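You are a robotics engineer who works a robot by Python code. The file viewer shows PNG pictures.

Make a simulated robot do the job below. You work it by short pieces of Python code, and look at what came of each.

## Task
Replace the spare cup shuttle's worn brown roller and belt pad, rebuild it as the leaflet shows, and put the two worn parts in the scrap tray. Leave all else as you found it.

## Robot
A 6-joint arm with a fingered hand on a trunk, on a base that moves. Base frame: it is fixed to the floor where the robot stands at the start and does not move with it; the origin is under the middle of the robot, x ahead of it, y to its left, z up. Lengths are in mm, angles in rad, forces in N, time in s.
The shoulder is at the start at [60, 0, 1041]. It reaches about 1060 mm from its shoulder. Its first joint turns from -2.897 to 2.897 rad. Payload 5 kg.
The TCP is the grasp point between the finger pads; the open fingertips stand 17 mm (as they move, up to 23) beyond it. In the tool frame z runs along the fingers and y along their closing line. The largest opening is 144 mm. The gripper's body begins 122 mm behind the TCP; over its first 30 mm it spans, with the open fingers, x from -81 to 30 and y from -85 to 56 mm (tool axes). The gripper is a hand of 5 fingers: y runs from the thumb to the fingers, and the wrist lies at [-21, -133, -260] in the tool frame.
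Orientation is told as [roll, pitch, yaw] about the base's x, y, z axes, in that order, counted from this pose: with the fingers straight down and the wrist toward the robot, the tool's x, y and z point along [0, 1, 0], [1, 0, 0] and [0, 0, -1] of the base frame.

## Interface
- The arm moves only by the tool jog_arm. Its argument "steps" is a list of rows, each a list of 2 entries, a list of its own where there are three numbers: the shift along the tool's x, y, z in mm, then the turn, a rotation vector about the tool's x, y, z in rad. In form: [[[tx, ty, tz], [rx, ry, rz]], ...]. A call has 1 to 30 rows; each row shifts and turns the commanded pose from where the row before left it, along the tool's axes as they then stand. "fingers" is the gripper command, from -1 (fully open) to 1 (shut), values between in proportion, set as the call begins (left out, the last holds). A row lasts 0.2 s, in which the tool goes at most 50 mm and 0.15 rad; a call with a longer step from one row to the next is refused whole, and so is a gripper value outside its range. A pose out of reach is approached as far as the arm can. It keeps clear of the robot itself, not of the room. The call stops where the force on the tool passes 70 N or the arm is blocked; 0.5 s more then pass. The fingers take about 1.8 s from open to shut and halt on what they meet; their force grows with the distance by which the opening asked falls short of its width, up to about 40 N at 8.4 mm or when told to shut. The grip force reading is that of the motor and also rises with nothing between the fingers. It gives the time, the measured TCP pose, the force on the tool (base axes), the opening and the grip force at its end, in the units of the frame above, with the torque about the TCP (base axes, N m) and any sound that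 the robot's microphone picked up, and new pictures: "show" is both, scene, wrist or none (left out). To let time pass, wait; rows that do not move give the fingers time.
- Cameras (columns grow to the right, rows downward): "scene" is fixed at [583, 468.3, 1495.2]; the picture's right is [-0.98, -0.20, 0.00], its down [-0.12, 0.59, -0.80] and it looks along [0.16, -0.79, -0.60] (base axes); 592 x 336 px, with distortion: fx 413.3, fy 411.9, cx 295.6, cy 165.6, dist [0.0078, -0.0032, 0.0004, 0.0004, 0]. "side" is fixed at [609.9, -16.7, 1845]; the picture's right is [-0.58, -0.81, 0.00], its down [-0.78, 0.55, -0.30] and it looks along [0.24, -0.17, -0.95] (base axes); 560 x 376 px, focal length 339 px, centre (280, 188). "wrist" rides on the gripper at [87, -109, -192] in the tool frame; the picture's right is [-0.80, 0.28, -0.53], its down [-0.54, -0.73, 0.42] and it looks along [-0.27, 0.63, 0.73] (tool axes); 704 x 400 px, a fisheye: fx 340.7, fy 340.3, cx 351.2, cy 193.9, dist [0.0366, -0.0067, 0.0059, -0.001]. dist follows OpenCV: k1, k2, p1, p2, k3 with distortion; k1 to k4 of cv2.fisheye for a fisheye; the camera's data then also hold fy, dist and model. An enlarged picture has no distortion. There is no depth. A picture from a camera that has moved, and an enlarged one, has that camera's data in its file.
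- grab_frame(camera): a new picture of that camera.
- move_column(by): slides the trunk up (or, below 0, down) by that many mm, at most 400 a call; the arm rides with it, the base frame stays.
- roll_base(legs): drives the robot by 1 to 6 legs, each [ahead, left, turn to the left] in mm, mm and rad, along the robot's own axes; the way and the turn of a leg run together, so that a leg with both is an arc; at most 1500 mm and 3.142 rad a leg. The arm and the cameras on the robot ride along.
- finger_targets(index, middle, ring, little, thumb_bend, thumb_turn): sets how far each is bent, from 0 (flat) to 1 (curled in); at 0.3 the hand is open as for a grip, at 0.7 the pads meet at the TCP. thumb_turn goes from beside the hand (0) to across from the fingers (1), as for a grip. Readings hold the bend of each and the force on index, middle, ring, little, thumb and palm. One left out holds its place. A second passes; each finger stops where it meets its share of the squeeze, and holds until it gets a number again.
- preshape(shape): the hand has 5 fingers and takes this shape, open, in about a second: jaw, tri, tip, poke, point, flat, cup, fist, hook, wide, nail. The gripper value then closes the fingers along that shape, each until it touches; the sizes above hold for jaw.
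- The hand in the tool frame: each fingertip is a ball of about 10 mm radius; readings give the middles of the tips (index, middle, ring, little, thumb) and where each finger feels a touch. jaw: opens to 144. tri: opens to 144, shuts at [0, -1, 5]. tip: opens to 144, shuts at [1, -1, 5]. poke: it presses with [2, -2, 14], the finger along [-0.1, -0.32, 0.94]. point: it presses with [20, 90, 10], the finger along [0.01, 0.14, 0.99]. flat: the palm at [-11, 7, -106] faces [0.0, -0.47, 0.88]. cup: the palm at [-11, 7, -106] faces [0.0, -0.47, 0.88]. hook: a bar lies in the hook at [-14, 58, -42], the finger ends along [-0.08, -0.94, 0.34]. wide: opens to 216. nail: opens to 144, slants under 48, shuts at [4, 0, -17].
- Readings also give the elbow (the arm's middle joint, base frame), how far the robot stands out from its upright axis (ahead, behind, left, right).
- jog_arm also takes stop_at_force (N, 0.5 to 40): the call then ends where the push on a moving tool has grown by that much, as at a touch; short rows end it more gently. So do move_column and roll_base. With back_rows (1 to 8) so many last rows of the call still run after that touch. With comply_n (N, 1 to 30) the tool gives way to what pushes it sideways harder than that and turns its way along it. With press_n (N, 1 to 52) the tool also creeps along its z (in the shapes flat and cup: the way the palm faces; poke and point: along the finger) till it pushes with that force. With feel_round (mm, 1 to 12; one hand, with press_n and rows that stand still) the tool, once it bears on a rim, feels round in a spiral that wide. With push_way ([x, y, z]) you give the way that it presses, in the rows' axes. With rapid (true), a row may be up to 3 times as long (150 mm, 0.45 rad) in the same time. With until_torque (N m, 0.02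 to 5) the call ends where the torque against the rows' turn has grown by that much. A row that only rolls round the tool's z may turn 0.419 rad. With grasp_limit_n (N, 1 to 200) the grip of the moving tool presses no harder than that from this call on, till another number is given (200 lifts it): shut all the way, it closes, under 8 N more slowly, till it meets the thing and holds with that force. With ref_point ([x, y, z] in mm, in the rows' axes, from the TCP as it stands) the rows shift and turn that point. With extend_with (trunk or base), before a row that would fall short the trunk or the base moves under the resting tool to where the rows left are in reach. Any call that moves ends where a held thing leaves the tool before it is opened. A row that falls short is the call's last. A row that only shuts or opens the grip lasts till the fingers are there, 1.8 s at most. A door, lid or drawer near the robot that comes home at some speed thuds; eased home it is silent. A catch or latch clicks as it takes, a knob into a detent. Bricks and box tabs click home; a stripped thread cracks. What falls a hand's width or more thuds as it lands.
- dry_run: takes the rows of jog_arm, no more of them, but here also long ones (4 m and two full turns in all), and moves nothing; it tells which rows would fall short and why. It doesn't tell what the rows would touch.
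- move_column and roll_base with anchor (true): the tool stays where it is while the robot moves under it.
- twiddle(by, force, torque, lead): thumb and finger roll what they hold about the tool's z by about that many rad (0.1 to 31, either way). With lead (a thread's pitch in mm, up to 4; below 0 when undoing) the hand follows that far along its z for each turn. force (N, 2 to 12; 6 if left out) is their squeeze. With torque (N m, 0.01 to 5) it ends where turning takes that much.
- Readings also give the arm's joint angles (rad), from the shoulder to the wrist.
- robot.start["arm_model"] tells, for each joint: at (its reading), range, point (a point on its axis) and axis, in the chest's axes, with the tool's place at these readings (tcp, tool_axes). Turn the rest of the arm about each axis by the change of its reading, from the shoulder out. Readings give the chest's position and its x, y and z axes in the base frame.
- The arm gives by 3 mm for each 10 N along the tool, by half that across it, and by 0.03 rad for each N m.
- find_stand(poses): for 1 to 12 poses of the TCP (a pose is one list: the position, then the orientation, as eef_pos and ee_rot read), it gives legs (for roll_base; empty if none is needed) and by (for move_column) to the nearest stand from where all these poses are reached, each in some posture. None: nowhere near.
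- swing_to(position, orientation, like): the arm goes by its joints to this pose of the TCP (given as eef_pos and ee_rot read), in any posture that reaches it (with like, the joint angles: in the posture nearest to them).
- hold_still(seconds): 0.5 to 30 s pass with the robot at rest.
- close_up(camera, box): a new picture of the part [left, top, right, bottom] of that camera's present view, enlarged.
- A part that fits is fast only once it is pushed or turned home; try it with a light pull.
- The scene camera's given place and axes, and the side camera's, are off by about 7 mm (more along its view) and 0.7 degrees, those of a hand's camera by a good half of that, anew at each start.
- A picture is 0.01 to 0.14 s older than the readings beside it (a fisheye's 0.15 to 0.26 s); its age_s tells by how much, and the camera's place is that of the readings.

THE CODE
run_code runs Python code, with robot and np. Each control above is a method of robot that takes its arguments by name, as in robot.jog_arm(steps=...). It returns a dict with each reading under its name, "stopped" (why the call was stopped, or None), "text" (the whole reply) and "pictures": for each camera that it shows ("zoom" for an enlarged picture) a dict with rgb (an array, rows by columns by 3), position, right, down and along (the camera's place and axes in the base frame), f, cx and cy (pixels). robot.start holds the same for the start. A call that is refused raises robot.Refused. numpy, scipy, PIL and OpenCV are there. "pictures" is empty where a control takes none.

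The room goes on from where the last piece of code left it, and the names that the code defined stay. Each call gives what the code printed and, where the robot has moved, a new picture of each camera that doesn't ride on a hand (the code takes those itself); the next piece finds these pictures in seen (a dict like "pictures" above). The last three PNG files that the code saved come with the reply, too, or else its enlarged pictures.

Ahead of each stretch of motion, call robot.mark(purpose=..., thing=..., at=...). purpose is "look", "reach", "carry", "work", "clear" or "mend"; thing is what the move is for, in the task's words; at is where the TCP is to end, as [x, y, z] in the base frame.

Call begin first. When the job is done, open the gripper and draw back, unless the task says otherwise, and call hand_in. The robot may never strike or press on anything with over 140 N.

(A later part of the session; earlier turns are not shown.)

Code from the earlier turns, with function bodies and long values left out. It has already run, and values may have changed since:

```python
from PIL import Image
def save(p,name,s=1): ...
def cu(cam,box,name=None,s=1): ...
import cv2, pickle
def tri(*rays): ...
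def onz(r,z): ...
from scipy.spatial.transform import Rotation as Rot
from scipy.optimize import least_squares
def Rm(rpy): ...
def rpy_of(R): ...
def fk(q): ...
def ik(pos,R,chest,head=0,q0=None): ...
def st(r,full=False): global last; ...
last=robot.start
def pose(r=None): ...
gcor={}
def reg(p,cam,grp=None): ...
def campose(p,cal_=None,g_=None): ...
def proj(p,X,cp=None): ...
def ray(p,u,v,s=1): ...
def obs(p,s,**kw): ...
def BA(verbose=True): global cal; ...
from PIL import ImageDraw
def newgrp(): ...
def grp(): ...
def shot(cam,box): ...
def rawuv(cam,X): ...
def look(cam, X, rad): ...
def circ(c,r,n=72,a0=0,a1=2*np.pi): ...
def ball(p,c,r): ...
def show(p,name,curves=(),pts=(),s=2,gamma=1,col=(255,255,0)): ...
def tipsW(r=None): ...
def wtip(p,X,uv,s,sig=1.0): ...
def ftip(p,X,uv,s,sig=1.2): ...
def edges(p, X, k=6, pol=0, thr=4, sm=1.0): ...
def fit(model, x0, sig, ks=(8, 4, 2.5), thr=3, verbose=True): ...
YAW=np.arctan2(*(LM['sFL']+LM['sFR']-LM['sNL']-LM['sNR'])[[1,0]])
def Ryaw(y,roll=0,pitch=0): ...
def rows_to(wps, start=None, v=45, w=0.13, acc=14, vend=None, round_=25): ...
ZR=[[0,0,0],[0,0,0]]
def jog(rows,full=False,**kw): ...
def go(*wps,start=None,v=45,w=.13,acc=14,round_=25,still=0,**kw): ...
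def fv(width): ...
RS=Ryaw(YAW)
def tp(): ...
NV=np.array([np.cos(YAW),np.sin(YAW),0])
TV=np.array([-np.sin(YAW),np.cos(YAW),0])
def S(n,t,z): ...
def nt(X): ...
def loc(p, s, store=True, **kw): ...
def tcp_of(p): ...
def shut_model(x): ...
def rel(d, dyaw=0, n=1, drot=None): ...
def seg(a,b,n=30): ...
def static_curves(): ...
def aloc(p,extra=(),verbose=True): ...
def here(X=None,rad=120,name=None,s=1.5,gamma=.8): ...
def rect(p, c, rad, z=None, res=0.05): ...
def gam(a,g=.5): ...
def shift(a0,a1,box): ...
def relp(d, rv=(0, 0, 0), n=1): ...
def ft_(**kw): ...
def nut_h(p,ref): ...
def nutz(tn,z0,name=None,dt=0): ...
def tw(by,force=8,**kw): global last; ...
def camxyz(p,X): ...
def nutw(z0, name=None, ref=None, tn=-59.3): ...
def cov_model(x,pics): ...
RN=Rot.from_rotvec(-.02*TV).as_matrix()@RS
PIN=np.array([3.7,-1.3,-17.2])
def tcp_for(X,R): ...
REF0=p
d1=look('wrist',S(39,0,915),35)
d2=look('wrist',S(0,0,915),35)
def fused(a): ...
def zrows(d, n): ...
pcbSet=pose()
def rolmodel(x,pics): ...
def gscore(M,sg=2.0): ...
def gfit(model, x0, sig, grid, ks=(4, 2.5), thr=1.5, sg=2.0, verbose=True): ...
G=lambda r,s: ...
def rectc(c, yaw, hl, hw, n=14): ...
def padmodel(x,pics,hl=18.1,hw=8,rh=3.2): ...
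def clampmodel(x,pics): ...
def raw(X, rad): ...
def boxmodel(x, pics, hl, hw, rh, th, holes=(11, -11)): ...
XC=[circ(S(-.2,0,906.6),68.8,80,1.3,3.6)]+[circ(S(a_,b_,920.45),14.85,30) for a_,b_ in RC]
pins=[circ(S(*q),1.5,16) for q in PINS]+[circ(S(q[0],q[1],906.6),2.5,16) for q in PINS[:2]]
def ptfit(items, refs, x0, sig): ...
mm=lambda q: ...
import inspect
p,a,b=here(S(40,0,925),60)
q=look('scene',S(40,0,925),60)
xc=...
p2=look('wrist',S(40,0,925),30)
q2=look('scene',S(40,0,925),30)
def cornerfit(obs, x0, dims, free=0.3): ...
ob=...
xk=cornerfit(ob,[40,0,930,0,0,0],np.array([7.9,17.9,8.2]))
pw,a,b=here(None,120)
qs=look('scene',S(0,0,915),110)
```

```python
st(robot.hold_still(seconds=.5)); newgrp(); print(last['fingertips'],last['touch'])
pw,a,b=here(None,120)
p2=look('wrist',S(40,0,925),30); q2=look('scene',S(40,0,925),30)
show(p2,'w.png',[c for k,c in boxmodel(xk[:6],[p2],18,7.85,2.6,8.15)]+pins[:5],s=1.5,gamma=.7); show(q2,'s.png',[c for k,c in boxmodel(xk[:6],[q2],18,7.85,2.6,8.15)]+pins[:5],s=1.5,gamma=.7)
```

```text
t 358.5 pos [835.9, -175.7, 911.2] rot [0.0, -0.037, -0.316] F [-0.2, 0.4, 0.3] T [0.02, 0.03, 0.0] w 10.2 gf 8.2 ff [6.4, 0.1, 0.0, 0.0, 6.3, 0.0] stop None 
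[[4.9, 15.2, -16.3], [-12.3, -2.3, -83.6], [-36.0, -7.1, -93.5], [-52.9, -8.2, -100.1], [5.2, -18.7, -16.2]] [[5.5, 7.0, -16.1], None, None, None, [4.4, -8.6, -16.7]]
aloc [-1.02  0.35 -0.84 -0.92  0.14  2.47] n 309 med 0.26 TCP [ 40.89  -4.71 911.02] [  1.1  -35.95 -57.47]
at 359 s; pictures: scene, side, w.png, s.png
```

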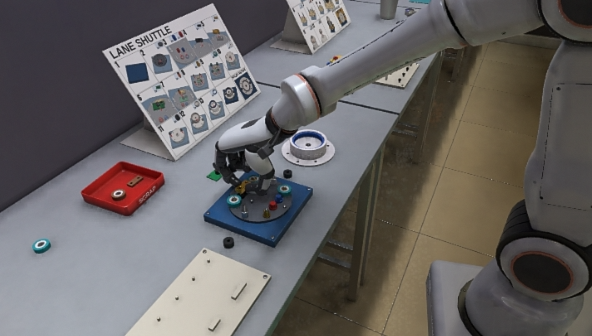

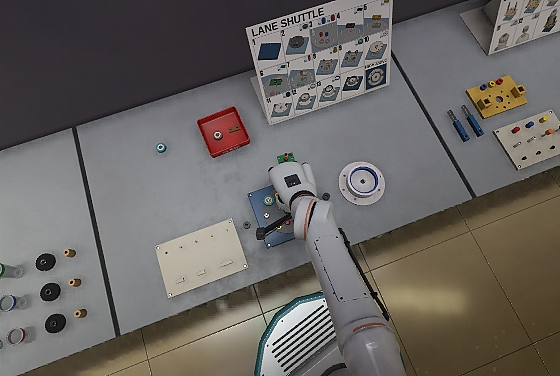

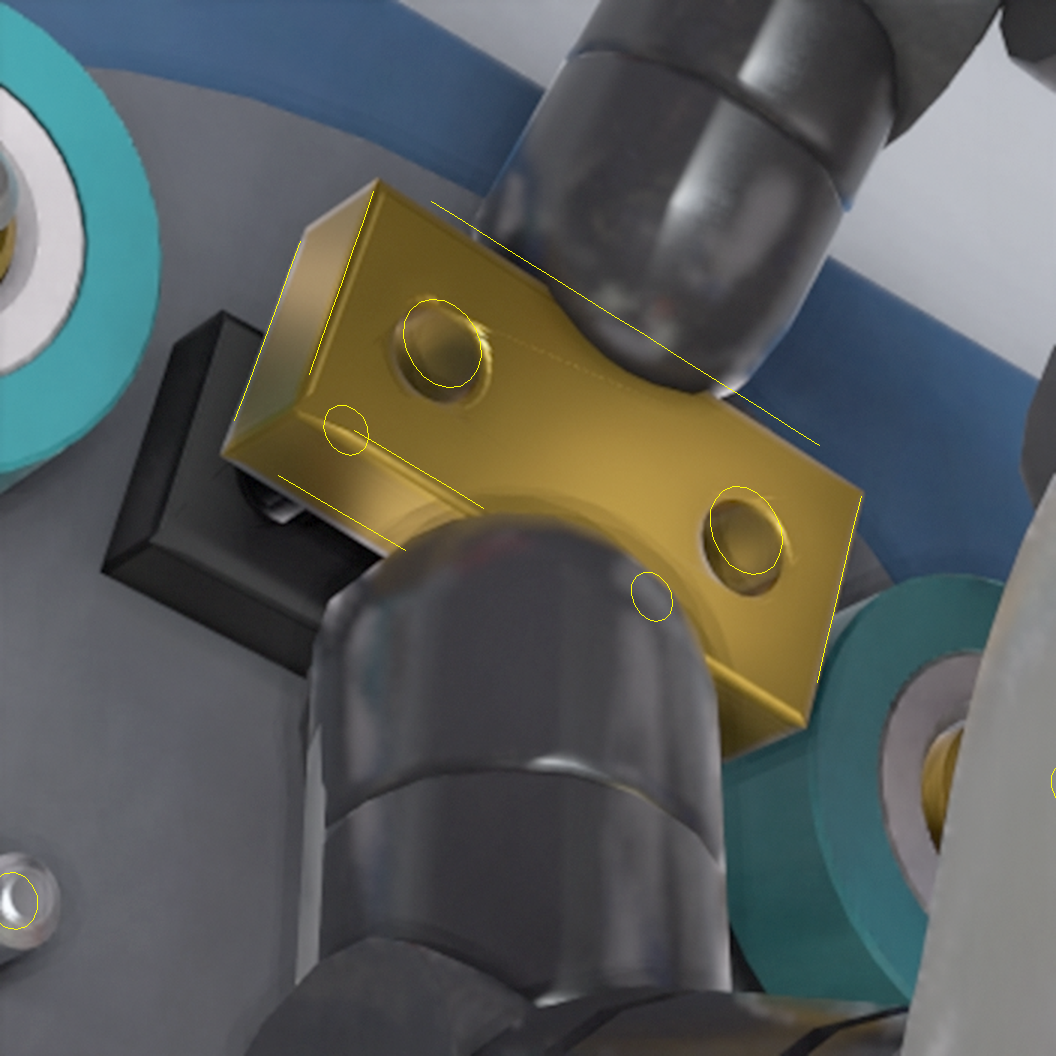

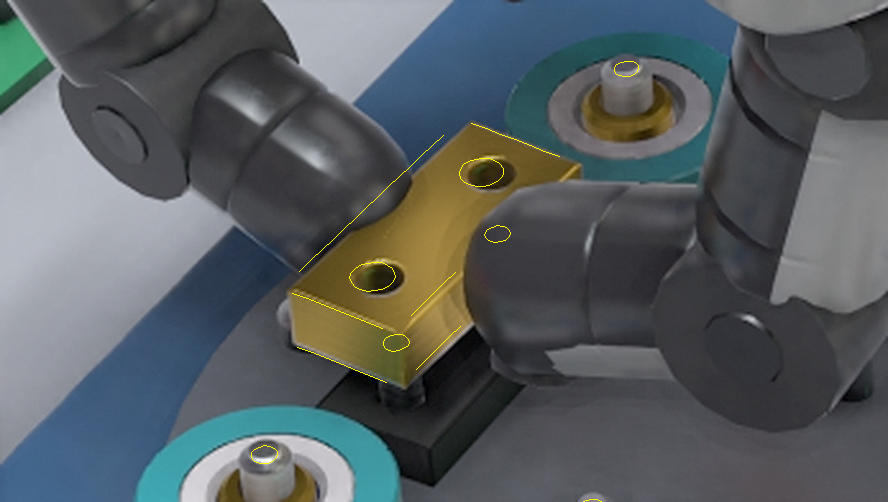

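```python
ob=[(p2,(1,1,0),(378,181)),(p2,(-1,1,0),(297,408)),(p2,(1,-1,0),(863,497)),(p2,(-1,-1,0),(804,725)),(p2,(-1,1,1),(223,453)),(p2,(1,1,1),(304,236)),(p2,('h',1),(442,357)),(p2,('h',-1),(745,547)),
    (q2,(1,1,0),(289,292)),(q2,(-1,1,0),(404,337)),(q2,(1,-1,0),(473,122)),(q2,(-1,-1,0),(582,166)),(q2,(1,1,1),(293,346)),(q2,(-1,1,1),(406,388)),(q2,('h',1),(381,280)),(q2,('h',-1),(488,174))]
xk=cornerfit(ob,[40,0,930,0,0,0],np.array([7.9,17.9,8.2]))
np.set_printoptions(precision=3,suppress=True)
xe=fit(lambda x:boxmodel(x,[p2,q2],18,7.85,2.9,8.1),xk[:6],[1,1,1,.03,.03,.04],ks=(6,4),thr=1.5)
print(xk)
```

```text
[ 40.48  -0.28 929.36  -0.06   0.01  -0.     7.79  18.02   8.16] res [ 1.  2.  0.  0. -0. -1.  3.  0. -1.  2.  1. -2. -3. -0. -3.  2. -1. -1. -6. -2. -2.  1. -2. -2.  1. -1. -2.  1. -2. -1.  3.  1. -1.  1. -0.]
fit [ 40.245   0.119 929.906  -0.061   0.005  -0.004] n 165 med 0.42 sd [0.108 0.089 0.153 0.004 0.003 0.01 ]
[ 40.482  -0.285 929.357  -0.057   0.011  -0.002   7.795  18.016   8.157]
at 359 s; pictures: none, as the robot has not moved
```

```python
_,Rn_=pose()
clm=Rn_.T@(S(40.35,0,925.6)-a); print(clm)
r=jog(relp((-.85,0,0.0),(0,0,.055),n=2)+[ZR],ref_point=clm.round(2).tolist())
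pw,a,b=here(None,120)
p2=look('wrist',S(40,0,925),30); q2=look('scene',S(40,0,925),30)
xe=gfit(lambda x:boxmodel(x,[p2,q2],18,7.85,2.9,8.1),[39.5,0,929.7,0,0,0],[1,1,1,.03,.03,.04],{0:np.arange(-1.5,1.6,.5),1:np.arange(-1.5,1.6,.5),2:np.arange(-1,1.1,.5),3:[-.04,-.02,0,.02,.04]},ks=(6,4),sg=3)
show(p2,'w.png',[c for k,c in boxmodel(xe[:6],[p2],18,7.85,2.9,8.15)]+pins[:5],s=1.5,gamma=.7); show(q2,'s.png',[c for k,c in boxmodel(xe[:6],[q2],18,7.85,2.9,8.15)]+pins[:5],s=1.5,gamma=.7)
```

```text
[  4.669  -0.256 -14.596]
t 359.3 pos [835.5, -174.7, 911.5] rot [-0.001, -0.041, -0.256] F [0.2, -0.4, -0.4] T [-0.03, 0.03, 0.02] w 10.2 gf 7.8 ff [6.6, 0.1, 0.0, 0.1, 6.5, 0.1] stop None 
  >> ['touch: [[5.3, 7.1, -16.4], -, -, -, [3.7, -9.0, -16.2]]', "joints allow a turn about the tool's z of: [0.0, 0.0]"]
aloc [ 0.154  0.525  0.75  -0.357 -0.925 -3.536] n 313 med 0.22 TCP [ 41.035  -3.607 911.269] [  1.977 -40.526  -1.798]
fit [ 39.701   1.35  930.527   0.      0.012  -0.011] n 166 med 1.01 sd [0.133 0.095 0.176 0.005 0.004 0.014]
at 359 s; pictures: scene, side, w.png, s.png
```

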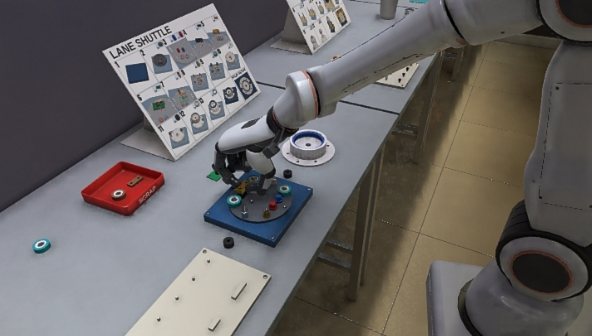

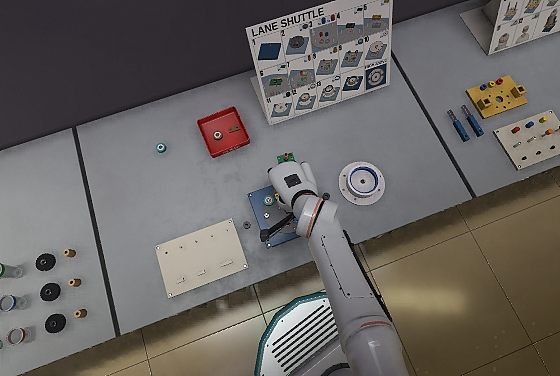

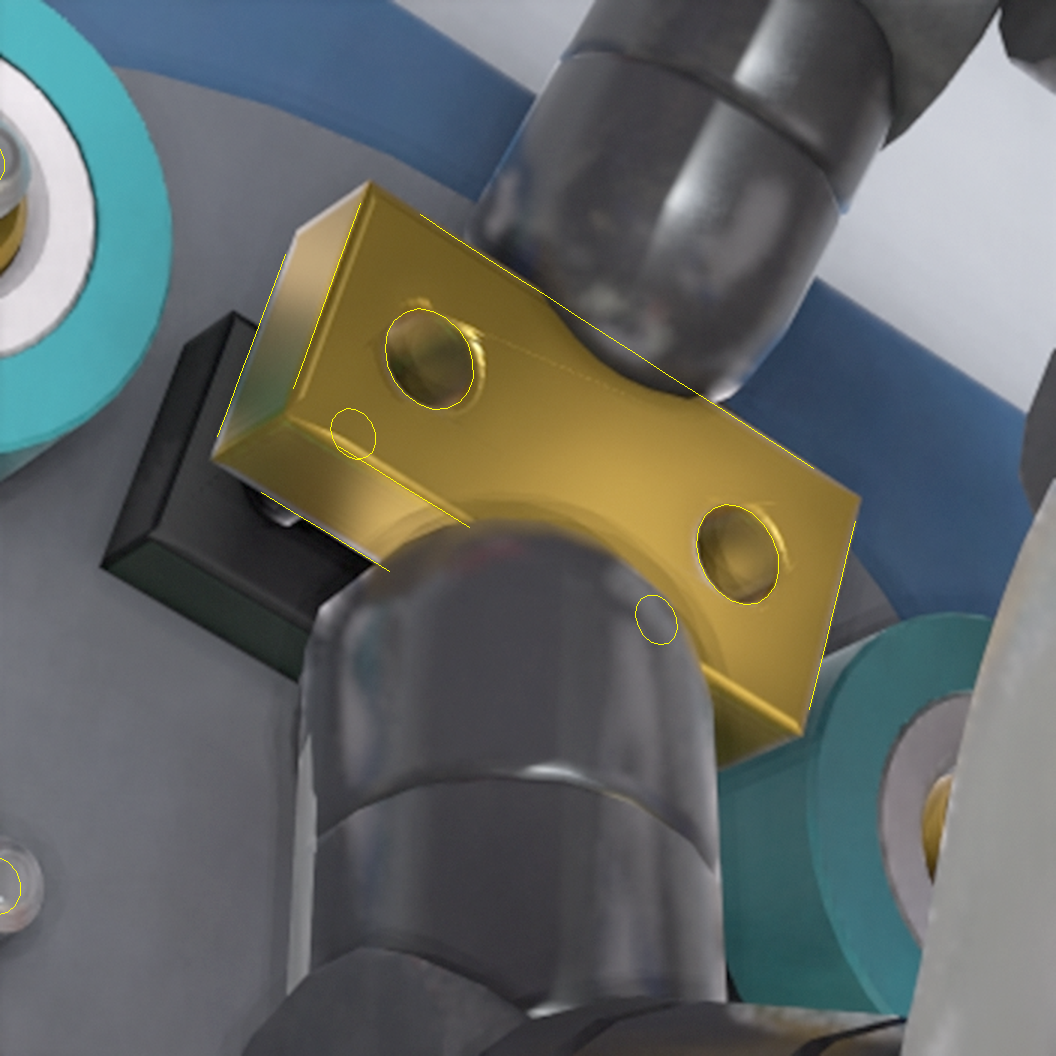

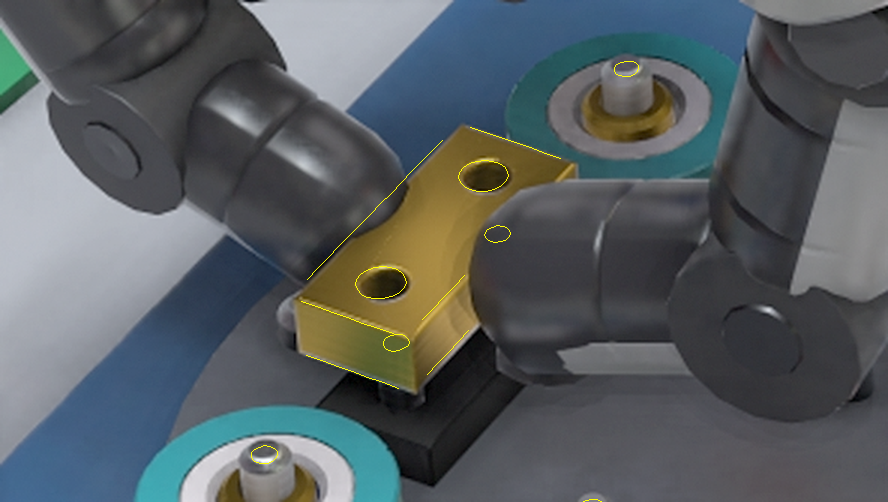

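```python
ob=[(p2,(1,1,0),(371,182)),(p2,(-1,1,0),(289,414)),(p2,(1,-1,0),(860,498)),(p2,(-1,-1,0),(800,733)),(p2,(-1,1,1),(213,457)),(p2,(1,1,1),(297,232)),(p2,('h',1),(430,360)),(p2,('h',-1),(738,555)),
    (q2,(1,1,0),(297,297)),(q2,(-1,1,0),(417,339)),(q2,(1,-1,0),(464,125)),(q2,(-1,-1,0),(578,164)),(q2,(1,1,1),(300,351)),(q2,(-1,1,1),(417,393)),(q2,('h',1),(384,284)),(q2,('h',-1),(484,176))]
xk=cornerfit(ob,[40,0,930,0,0,0],np.array([7.8,18,8.15])); print(xk)
dn=39.5-(xk[0]+xe[0])/2; dt=-.0-(xk[1]+xe[1])/2; print(dn,dt)
rows=relp((dn,dt,-.5))+relp((0,0,-9),n=9)
r=jog(rows,stop_at_force=3)
p2,a,b=here(None,120)
p2=look('wrist',S(40,0,920),35); q2=look('scene',S(40,0,920),35)
show(p2,'w.png',s=1.3,gamma=.7); show(q2,'s.png',s=1.5,gamma=.7)
```

```text
[ 39.418   1.472 930.834   0.006   0.02   -0.026   7.749  17.882   8.065] res [ 0.  2. -2.  1. -1.  1.  1.  1. -2.  3. -1.  1.  0.  0. -0.  0. -4. -2. -9. -3. -5. -1. -6. -1. -3. -2. -6. -3. -1. -2.  0. -0. -1. -1. -1.]
[ 39.418   1.472 930.834   0.006   0.02   -0.026   7.749  17.882   8.065]
-0.059730685176418774 -1.41084452199823
t 361.6 pos [835.9, -178.3, 902.1] rot [0.002, -0.042, -0.258] F [0.6, 1.0, 1.6] T [-0.03, -0.03, 0.01] w 10.2 gf 7.5 ff [9.0, 0.0, 0.1, 0.0, 6.9, 0.0] stop None 
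  >> ['touch: [[5.3, 8.9, -14.0], -, -, -, [4.5, -9.0, -16.9]]', "joints allow a turn about the tool's z of: [0.0, 0.0]"]
aloc [-0.4    0.161 -0.304 -1.862  0.759  0.791] n 310 med 0.24 TCP [ 40.706  -5.72  902.422] [ -0.498 -41.286   1.492]
at 362 s; pictures: scene, side, w.png, s.png
```

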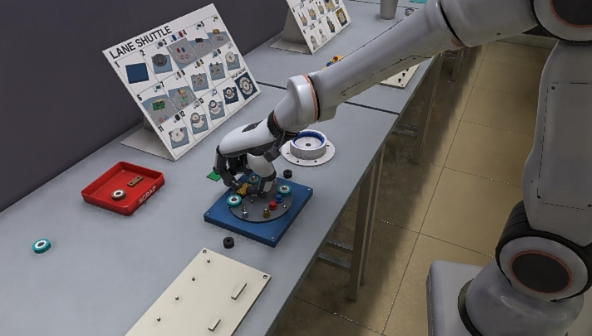

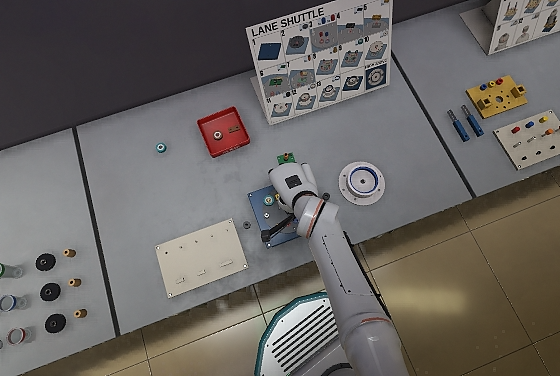

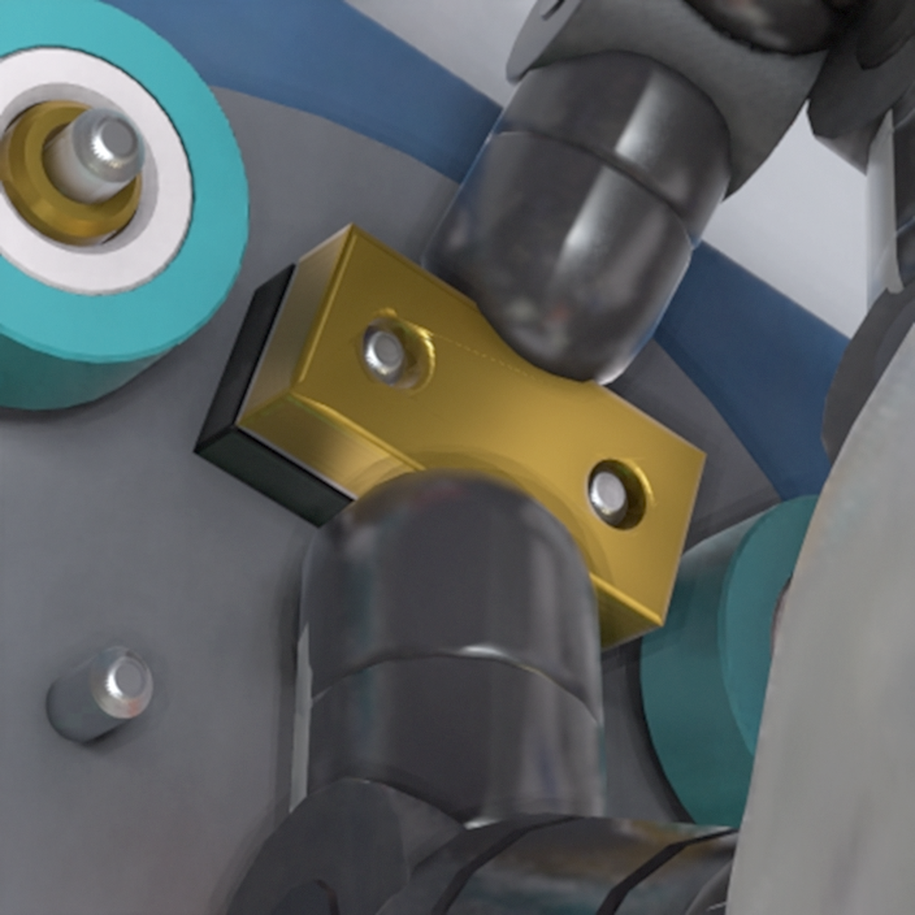

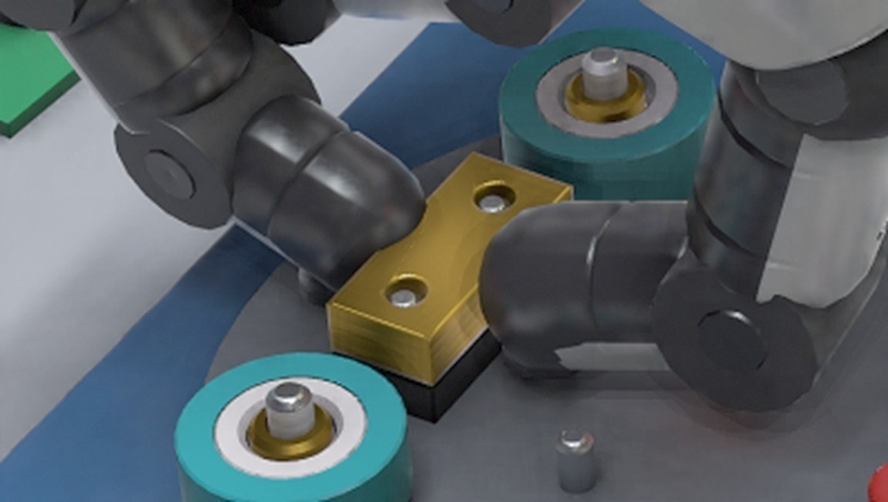

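```python
robot.mark(purpose='clear',thing='brass clamp',at=S(41,-5,930).tolist())
r=jog([ZR,ZR],fingers=fv(22))
robot.mark(purpose='reach',thing='sensor board',at=pcbSet[0].tolist())
tp,Rp=pose()
r=go((tp+[0,0,32],None),(pcbSet[0]+[0,0,48],pcbSet[1]),(pcbSet[0]+[0,0,26],pcbSet[1]),v=35,round_=14,still=2)
XCs=XC
pw,a,b=here(S(110,-30,905),110,'w.png')
q2=look('scene',S(100,-25,910),90); show(q2,'s.png',s=1.5,gamma=.7)
q3=look('scene',S(40,0,915),35); show(q3,'s2.png',[c for k,c in boxmodel([39.5,0,920.5,0,0,0],[q3],18,7.85,2.9,8.15)],s=1.5,gamma=.7)
```

```text
t 363.1 pos [836.0, -178.4, 902.0] rot [0.002, -0.044, -0.257] F [-1.8, 0.9, 1.7] T [0.01, -0.07, 0.02] w 22.0 gf 0.1 ff [2.1, 0.0, 0.0, 0.0, 0.1, 0.0] stop None 
  >> ['mean force: [-0.25, 0.56, 1.75]', 'touch: [[8.1, 18.2, -6.1], -, -, -, -]', "joints allow a turn about the tool's z of: [0.0, 0.0]"]
t 365.4 pos [929.3, -259.5, 916.0] rot [-0.003, -0.013, -0.261] F [0.5, -0.2, 0.4] T [0.02, 0.0, 0.02] w 23.2 gf 0.0 ff [0.1, 0.1, 0.0, 0.0, 0.0, 0.1] stop None 
  >> ['mean force: [0.52, -0.21, -0.03]', "joints allow a turn about the tool's z of: [0.0, -1.745]"]
aloc [ 0.094 -2.45   1.33   5.637 -0.036  2.847] n 162 med 0.36 TCP [154.125 -60.943 915.738] [ 3.277 -8.212  1.672]
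at 365 s; pictures: scene, side, w.png, s.png, s2.png
```

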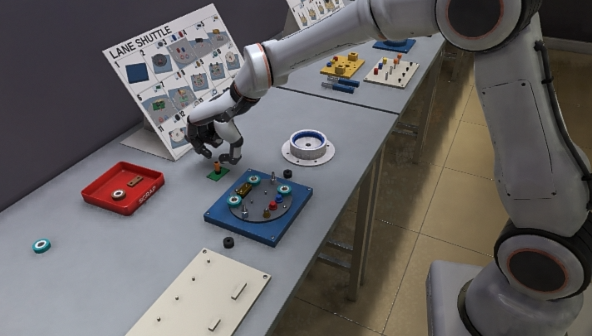

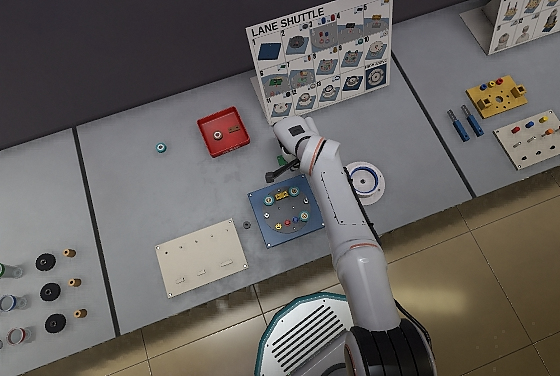

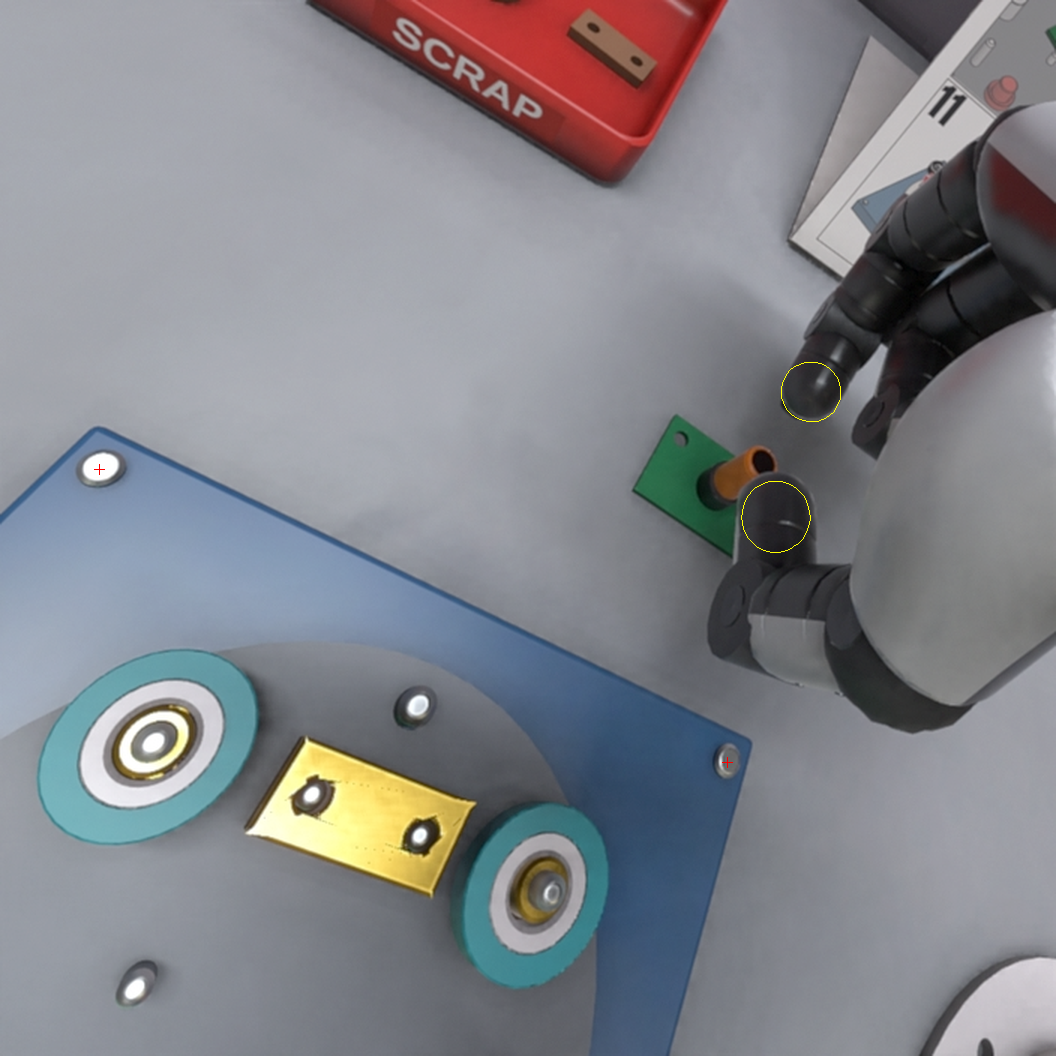

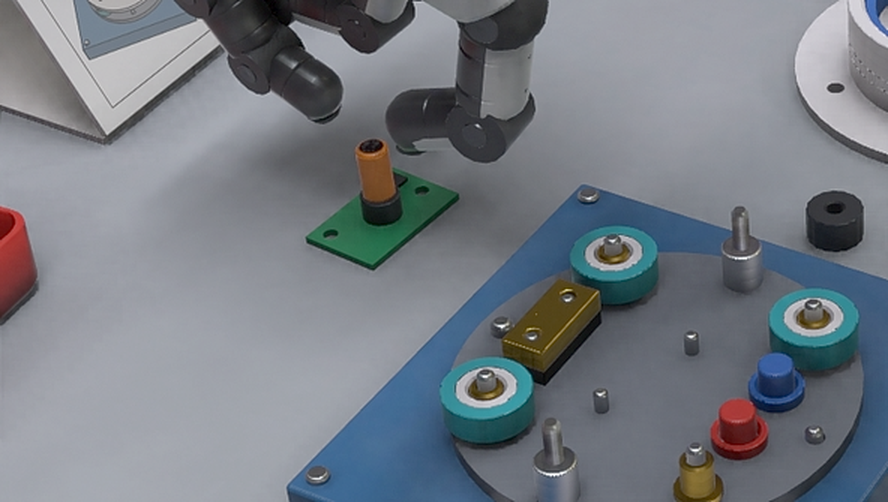

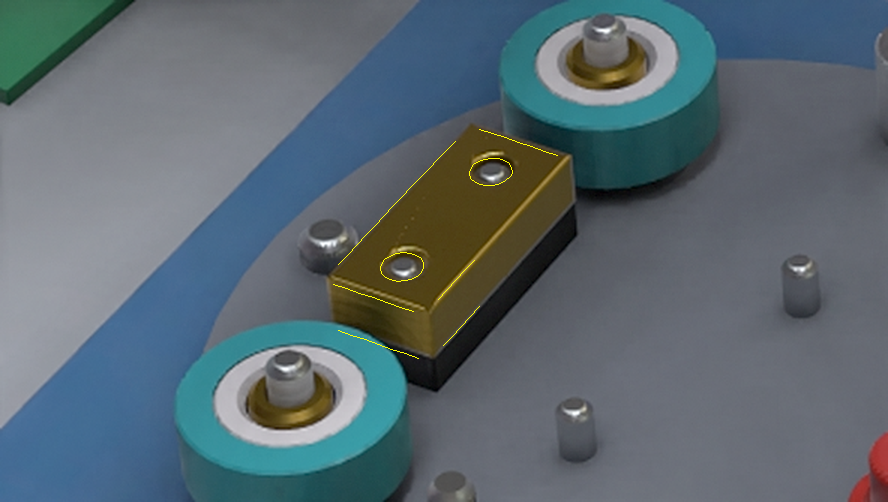

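```python
p3=look('wrist',S(40,0,915),30); q3=look('scene',S(40,0,915),28)
xe=gfit(lambda x:boxmodel(x,[p3,q3],18,7.85,2.9,8.1),[39.5,0,921,0,0,0],[1,1,1,.03,.03,.04],{0:np.arange(-1,1.1,.5),1:np.arange(-1,1.1,.5),2:np.arange(-1,1.1,.5)},ks=(6,4),sg=3)
show(q3,'s2.png',s=1.5,gamma=.6)
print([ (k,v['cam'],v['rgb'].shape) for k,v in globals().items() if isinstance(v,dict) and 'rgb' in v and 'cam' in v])
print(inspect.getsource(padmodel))
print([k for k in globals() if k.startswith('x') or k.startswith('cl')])
```

```text
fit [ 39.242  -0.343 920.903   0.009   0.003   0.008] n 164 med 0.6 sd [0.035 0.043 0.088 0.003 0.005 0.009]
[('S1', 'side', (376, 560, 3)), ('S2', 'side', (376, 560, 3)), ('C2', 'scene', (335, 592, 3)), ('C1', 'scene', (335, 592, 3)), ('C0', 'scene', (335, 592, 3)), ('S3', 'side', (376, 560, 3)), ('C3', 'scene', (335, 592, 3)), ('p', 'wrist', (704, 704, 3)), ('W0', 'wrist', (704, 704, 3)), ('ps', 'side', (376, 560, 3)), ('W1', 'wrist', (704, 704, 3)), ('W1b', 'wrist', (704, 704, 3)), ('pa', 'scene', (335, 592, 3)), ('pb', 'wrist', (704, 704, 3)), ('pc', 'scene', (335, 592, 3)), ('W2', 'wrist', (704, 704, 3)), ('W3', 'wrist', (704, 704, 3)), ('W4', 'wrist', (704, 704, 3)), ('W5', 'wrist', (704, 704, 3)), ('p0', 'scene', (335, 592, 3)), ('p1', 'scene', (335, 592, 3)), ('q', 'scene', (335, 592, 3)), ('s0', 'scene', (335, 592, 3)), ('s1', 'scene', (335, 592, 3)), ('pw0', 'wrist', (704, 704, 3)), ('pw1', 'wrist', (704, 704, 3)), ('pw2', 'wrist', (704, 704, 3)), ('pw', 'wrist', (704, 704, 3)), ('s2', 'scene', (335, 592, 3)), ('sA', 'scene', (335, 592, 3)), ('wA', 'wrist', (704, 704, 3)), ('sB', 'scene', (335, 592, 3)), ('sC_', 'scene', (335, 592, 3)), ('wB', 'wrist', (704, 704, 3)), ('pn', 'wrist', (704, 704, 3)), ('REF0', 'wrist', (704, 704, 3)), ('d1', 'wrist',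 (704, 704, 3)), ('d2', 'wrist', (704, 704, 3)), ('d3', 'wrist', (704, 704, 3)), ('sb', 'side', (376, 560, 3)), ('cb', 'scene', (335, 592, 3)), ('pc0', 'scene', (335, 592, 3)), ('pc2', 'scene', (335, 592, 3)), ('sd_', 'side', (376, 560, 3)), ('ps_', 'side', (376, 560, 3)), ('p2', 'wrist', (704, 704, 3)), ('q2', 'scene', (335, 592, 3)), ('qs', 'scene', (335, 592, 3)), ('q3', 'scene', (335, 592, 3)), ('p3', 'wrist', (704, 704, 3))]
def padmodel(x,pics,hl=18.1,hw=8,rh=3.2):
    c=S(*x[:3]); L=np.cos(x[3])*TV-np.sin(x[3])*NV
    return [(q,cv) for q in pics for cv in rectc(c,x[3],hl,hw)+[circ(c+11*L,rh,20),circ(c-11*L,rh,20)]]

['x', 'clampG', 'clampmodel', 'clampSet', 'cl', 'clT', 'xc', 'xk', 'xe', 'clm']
at 365 s; pictures: s2.png
```

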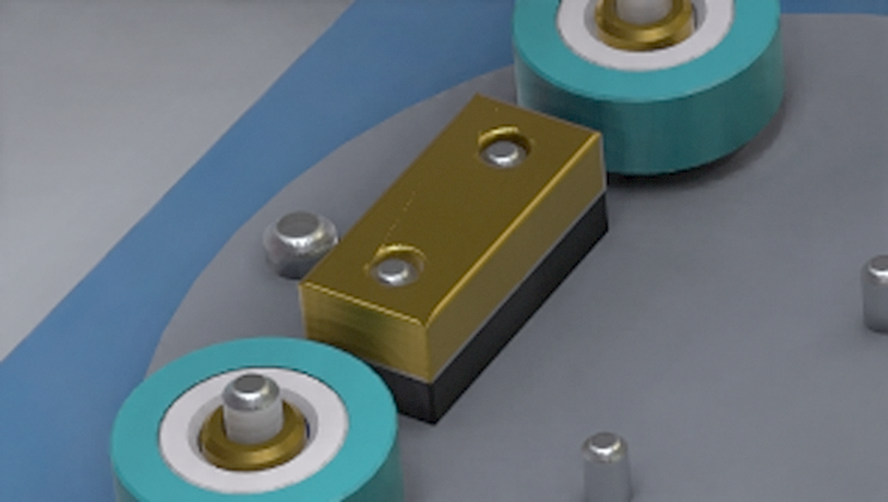

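```python
def crop_at(p,X,rad,size=400,gamma=.6,curves=()):
    # resample the picture round X
    c=proj(p,X)[0]; o,Rc=campose(p); e=proj(p,np.array(X)+rad*Rc[:,0])[0]; h=abs(e[0]-c[0]); k=size/(2*h)
    M=np.array([[k,0,size/2-k*c[0]],[0,k,size/2-k*c[1]]]); im=cv2.warpAffine(np.asarray(p['rgb']),M,(size,size),flags=cv2.INTER_CUBIC)
    im=Image.fromarray(((im/255.)**gamma*255).astype(np.uint8)); d=ImageDraw.Draw(im)
    for cv in curves: d.line([tuple(u) for u in proj(p,cv)@M[:,:2].T+M[:,2]],fill=(255,255,0))
    return im
import cv2
names=['q3','pa','pc','p0','p1','s0','s1','s2','sA','sB','sC_','cb','pc0','pc2','C3']
W=Image.new('RGB',(5*260,3*260))
for i,n_ in enumerate(names):
    im=crop_at(globals()[n_],S(25,0,918),45,260); ImageDraw.Draw(im).text((3,3),n_,fill=(255,0,0)); W.paste(im,(i%5*260,i//5*260))
W.save('cmp.png')
```

```text
at 365 s; pictures: cmp.png
```

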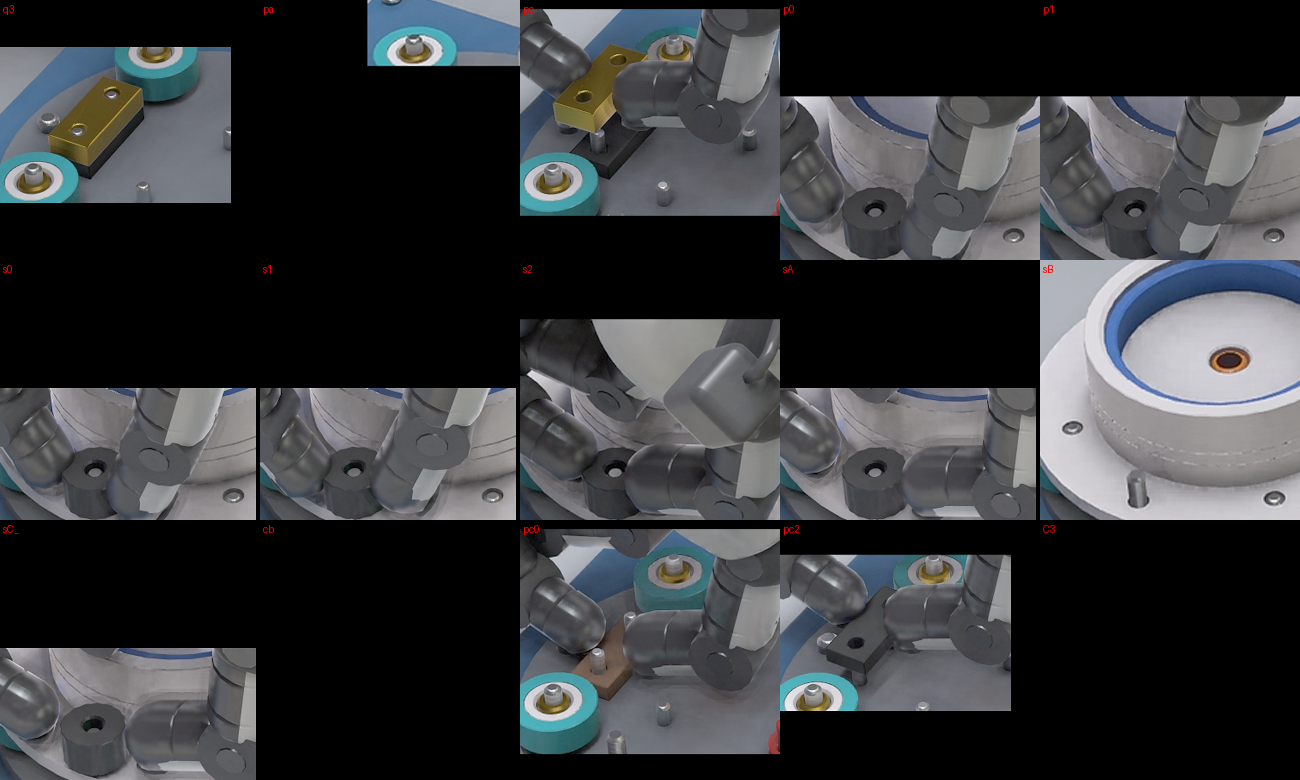

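```python
names=['p3','REF0','d1','d2','d3','ps']
W=Image.new('RGB',(3*430,2*430))
for i,n_ in enumerate(names):
    pp=globals()[n_]
    im=crop_at(pp,S(20,0,918),50,430,curves=[c for k,c in boxmodel(xe,[pp],18,7.85,2.9,8.1)][:4]); ImageDraw.Draw(im).text((3,3),n_,fill=(255,0,0)); W.paste(im,(i%3*430,i//3*430))
W.save('cmp.png')
```

```text
at 365 s; pictures: cmp.png
```

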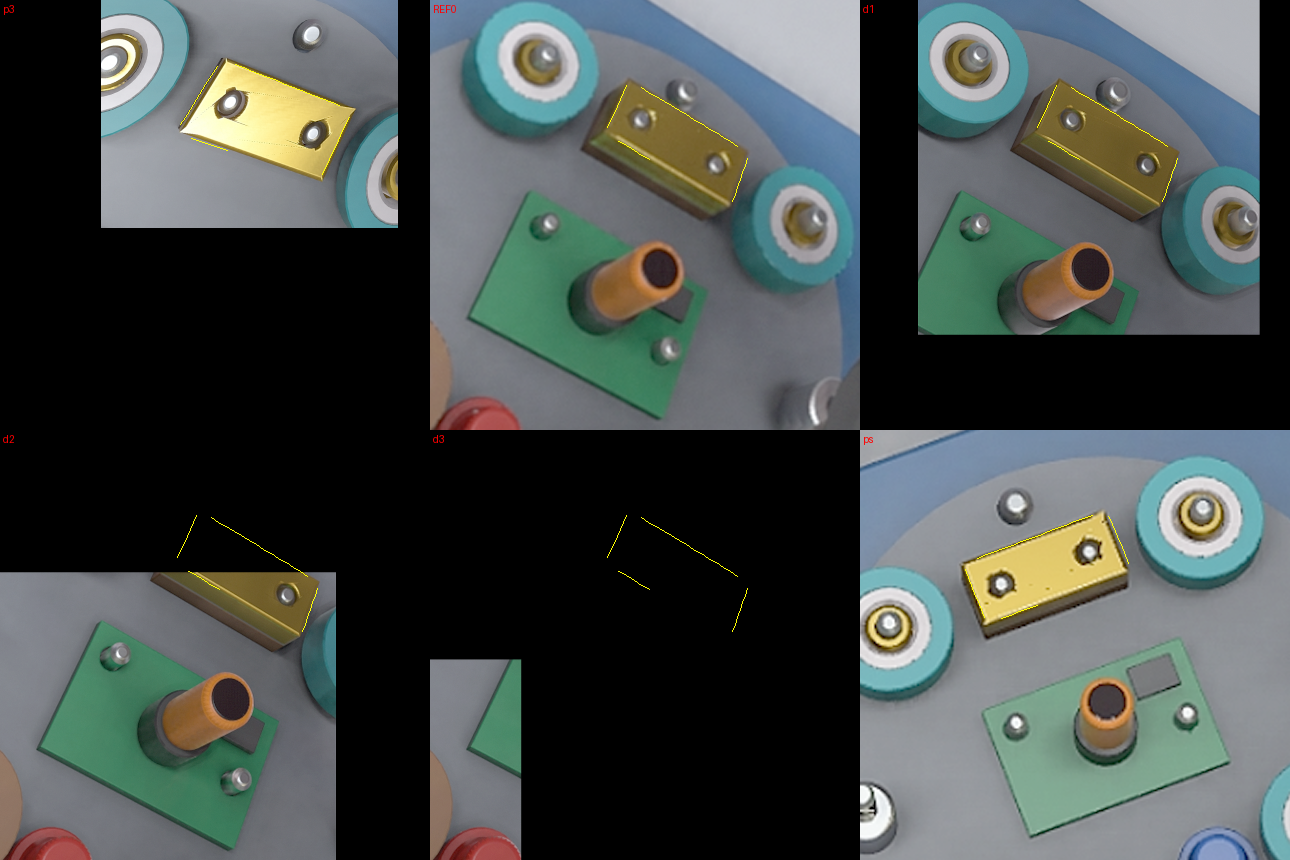

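```python
def L3(v): v=np.asarray(v,float); return v[...,0:1]*NV+v[...,1:2]*TV+v[...,2:3]*np.array([0,0,1.])
PB=dict(hn=16.,ht=25.,h1=[8.5,19.1],h2=[-3.5,-19.0],rh=2.7,zs=32.,rs=4.2,sn=0.,st=0.)
def pcbcurves(x,P=PB,holes=True):
    Rr=Rot.from_rotvec(x[4]*NV+x[5]*TV+np.array([0,0,x[3]])).as_matrix(); c=S(*x[:3]); hn,ht=P['hn'],P['ht']
    cs=[np.array([hn,ht,0]),np.array([-hn,ht,0]),np.array([-hn,-ht,0]),np.array([hn,-ht,0])]
    C=[seg(L3(cs[i]*.92+cs[(i+1)%4]*.08),L3(cs[i]*.08+cs[(i+1)%4]*.92),24) for i in range(4)]
    if holes: C+=[circ(L3([*P['h1'],0]),P['rh'],20),circ(L3([*P['h2'],0]),P['rh'],20)]
    C+=[circ(L3([P['sn'],P['st'],P['zs']]),P['rs'],30)]
    return [k@Rr.T+c for k in C]
def m0(y):
    P=dict(PB,hn=y[3],ht=y[4],zs=y[5],rs=y[6],sn=y[7],st=y[8]); return [(k,c) for k in (REF0,d2,d1) for c in pcbcurves([y[0],y[1],y[9],y[2],0,0],P,False)]
y=fit(m0,[0,0,0,16,25,32,4.2,0,0,909],[1,1,.03,1,1,1,1,1,1,.3],ks=(5,3),thr=1.5)
PB.update(hn=y[3],ht=y[4],zs=y[5],rs=y[6],sn=y[7],st=y[8]); pcb0=[y[0],y[1],y[9],y[2],0,0]
p3=look('wrist',S(156,-56,895),40); q3=look('scene',S(156,-56,897),40)
xp=gfit(lambda x:[(k,c) for k in (p3,q3) for c in pcbcurves(x)],[156,-56,883.8,0,0,0],[2,2,.7,.05,.003,.003],{0:np.arange(-4,4.1,1),1:np.arange(-4,4.1,1),3:[-.06,-.03,0,.03,.06]},ks=(6,3),sg=3)
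W=Image.new('RGB',(1290,430))
W.paste(crop_at(d2,S(0,0,918),38,430,curves=pcbcurves(pcb0)),(0,0));W.paste(crop_at(p3,S(156,-56,895),38,430,curves=pcbcurves(xp)),(430,0));W.paste(crop_at(q3,S(156,-56,897),38,430,curves=pcbcurves(xp)),(860,0)); W.save('cmp.png')
print(nt(a+b@PIN),fused(a),nt(pcbSet[0]))
```

```text
fit [ -0.233  -0.256   0.002  16.025  25.068  31.848   4.457  -0.147   0.247 908.998] n 320 med 0.16 sd [0.264 0.206 0.002 0.044 0.063 1.899 0.043 0.89  0.695 0.636]
fit [153.34  -57.645 884.069  -0.083   0.005   0.018] n 270 med 0.52 sd [0.075 0.069 0.119 0.003 0.002 0.003]
[152.678 -57.301 932.939] [153.831 -61.08  915.715] [155.17  -60.713 890.6  ]
at 365 s; pictures: cmp.png
```

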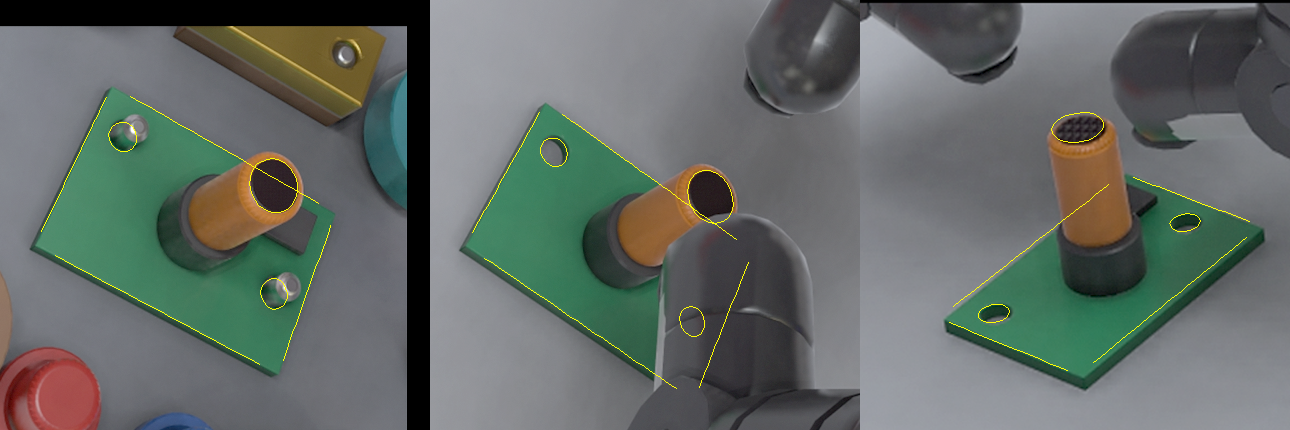

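```python
r=jog(relp((.9,-.3,-14),(0,0,-.08),n=2)+zrows((0,0,-11.3),2),ref_point=PIN.tolist())
r=jog([ZR,ZR],fingers=1,grasp_limit_n=10)
print(r['fingertips'])
```

```text
t 366.7 pos [930.7, -259.4, 891.1] rot [-0.001, -0.011, -0.345] F [-0.3, -0.5, -0.6] T [0.04, 0.03, 0.04] w 23.2 gf 0.0 ff [0.0, 0.0, 0.1, 0.0, 0.1, 0.0] stop None 
  >> ["joints allow a turn about the tool's z of: [0.0, 0.0]"]
t 368.4 pos [930.0, -259.4, 889.7] rot [-0.001, -0.011, -0.345] F [-0.4, 0.4, -0.5] T [-0.02, 0.02, 0.01] w 6.5 gf 9.9 ff [8.0, 0.0, 0.0, 0.0, 7.9, 0.0] stop None 
  >> ['mean force: [0.04, -0.09, 0.33]', 'touch: [[3.3, 4.8, -16.0], -, -, -, [3.0, -7.5, -18.1]]', "joints allow a turn about the tool's z of: [0.0, 0.0]"]
[[5.9, 12.0, -16.4], [-11.5, -5.6, -77.9], [-34.4, -8.8, -88.4], [-50.7, -8.9, -96.5], [4.2, -16.5, -17.9]]
at 368 s; pictures: scene, side
```

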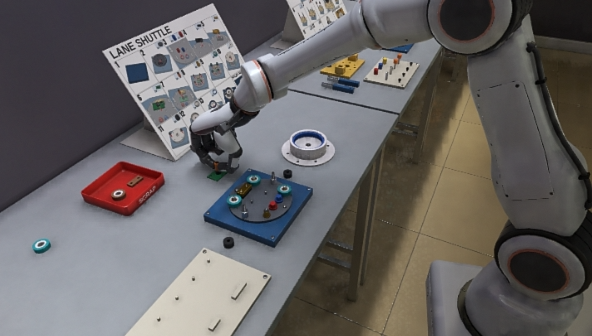

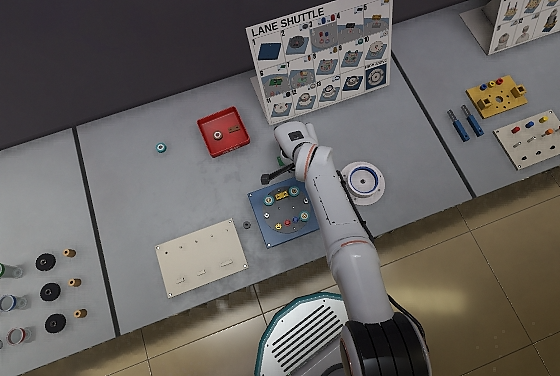

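```python
robot.mark(purpose='carry',thing='sensor board',at=S(0.5,-3.7,915).tolist())
tp,Rp=pose()
Rt=Rm([0,-.012,YAW])
tgt=S(0.2+1.1,-3.9+1.1,927.5)
r=go((tp+[0,0,58],None),(tgt+[0,0,22],Rt),(tgt,Rt),v=35,round_=22,still=2)
pw,a,b=here(None,120)
p3=look('wrist',S(0,0,930),40); q3=look('scene',S(0,0,930),40)
c_=nt(a+b@PIN); print(c_)
xp=gfit(lambda x:[(k,c) for k in (p3,q3) for c in pcbcurves(x)],[c_[0],c_[1],nt(a)[2]-6,0,0,0],[2,2,1,.05,.05,.05],{0:np.arange(-3,3.1,1),1:np.arange(-3,3.1,1),2:[-1,0,1],3:[-.04,0,.04],5:[-.04,0,.04]},ks=(6,3),sg=3)
pp_=[circ(S(*PB[h],914),1.5,12) for h in('h1','h2')]
W=Image.new('RGB',(1300,650))
W.paste(crop_at(p3,S(0,0,930),38,650,curves=pcbcurves(xp)+pp_),(0,0));W.paste(crop_at(q3,S(0,0,930),38,650,curves=pcbcurves(xp)+pp_),(650,0)); W.save('cmp.png')
```

```text
t 370.9 pos [797.4, -164.8, 928.5] rot [-0.002, -0.014, -0.261] F [-0.7, 0.0, 0.0] T [-0.02, 0.02, -0.01] w 6.5 gf 10.1 ff [8.0, 0.0, 0.1, 0.0, 7.8, 0.1] stop None 
  >> ['mean force: [-0.03, -0.07, -0.35]', 'touch: [[3.2, 5.0, -16.6], -, -, -, [2.8, -7.0, -18.5]]', "joints allow a turn about the tool's z of: [0.0, 0.0]"]
aloc [ 0.101  0.396 -0.127 -0.2    0.095  0.376] n 305 med 0.20 TCP [  0.378  -3.75  927.937] [ -3.423 -11.447  -2.53 ]
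[ -1.109   0.013 945.109]
fit [ -2.018  -0.89  923.066  -0.016  -0.003   0.034] n 254 med 0.49 sd [0.097 0.073 0.144 0.003 0.002 0.002]
at 371 s; pictures: scene, side, cmp.png
```

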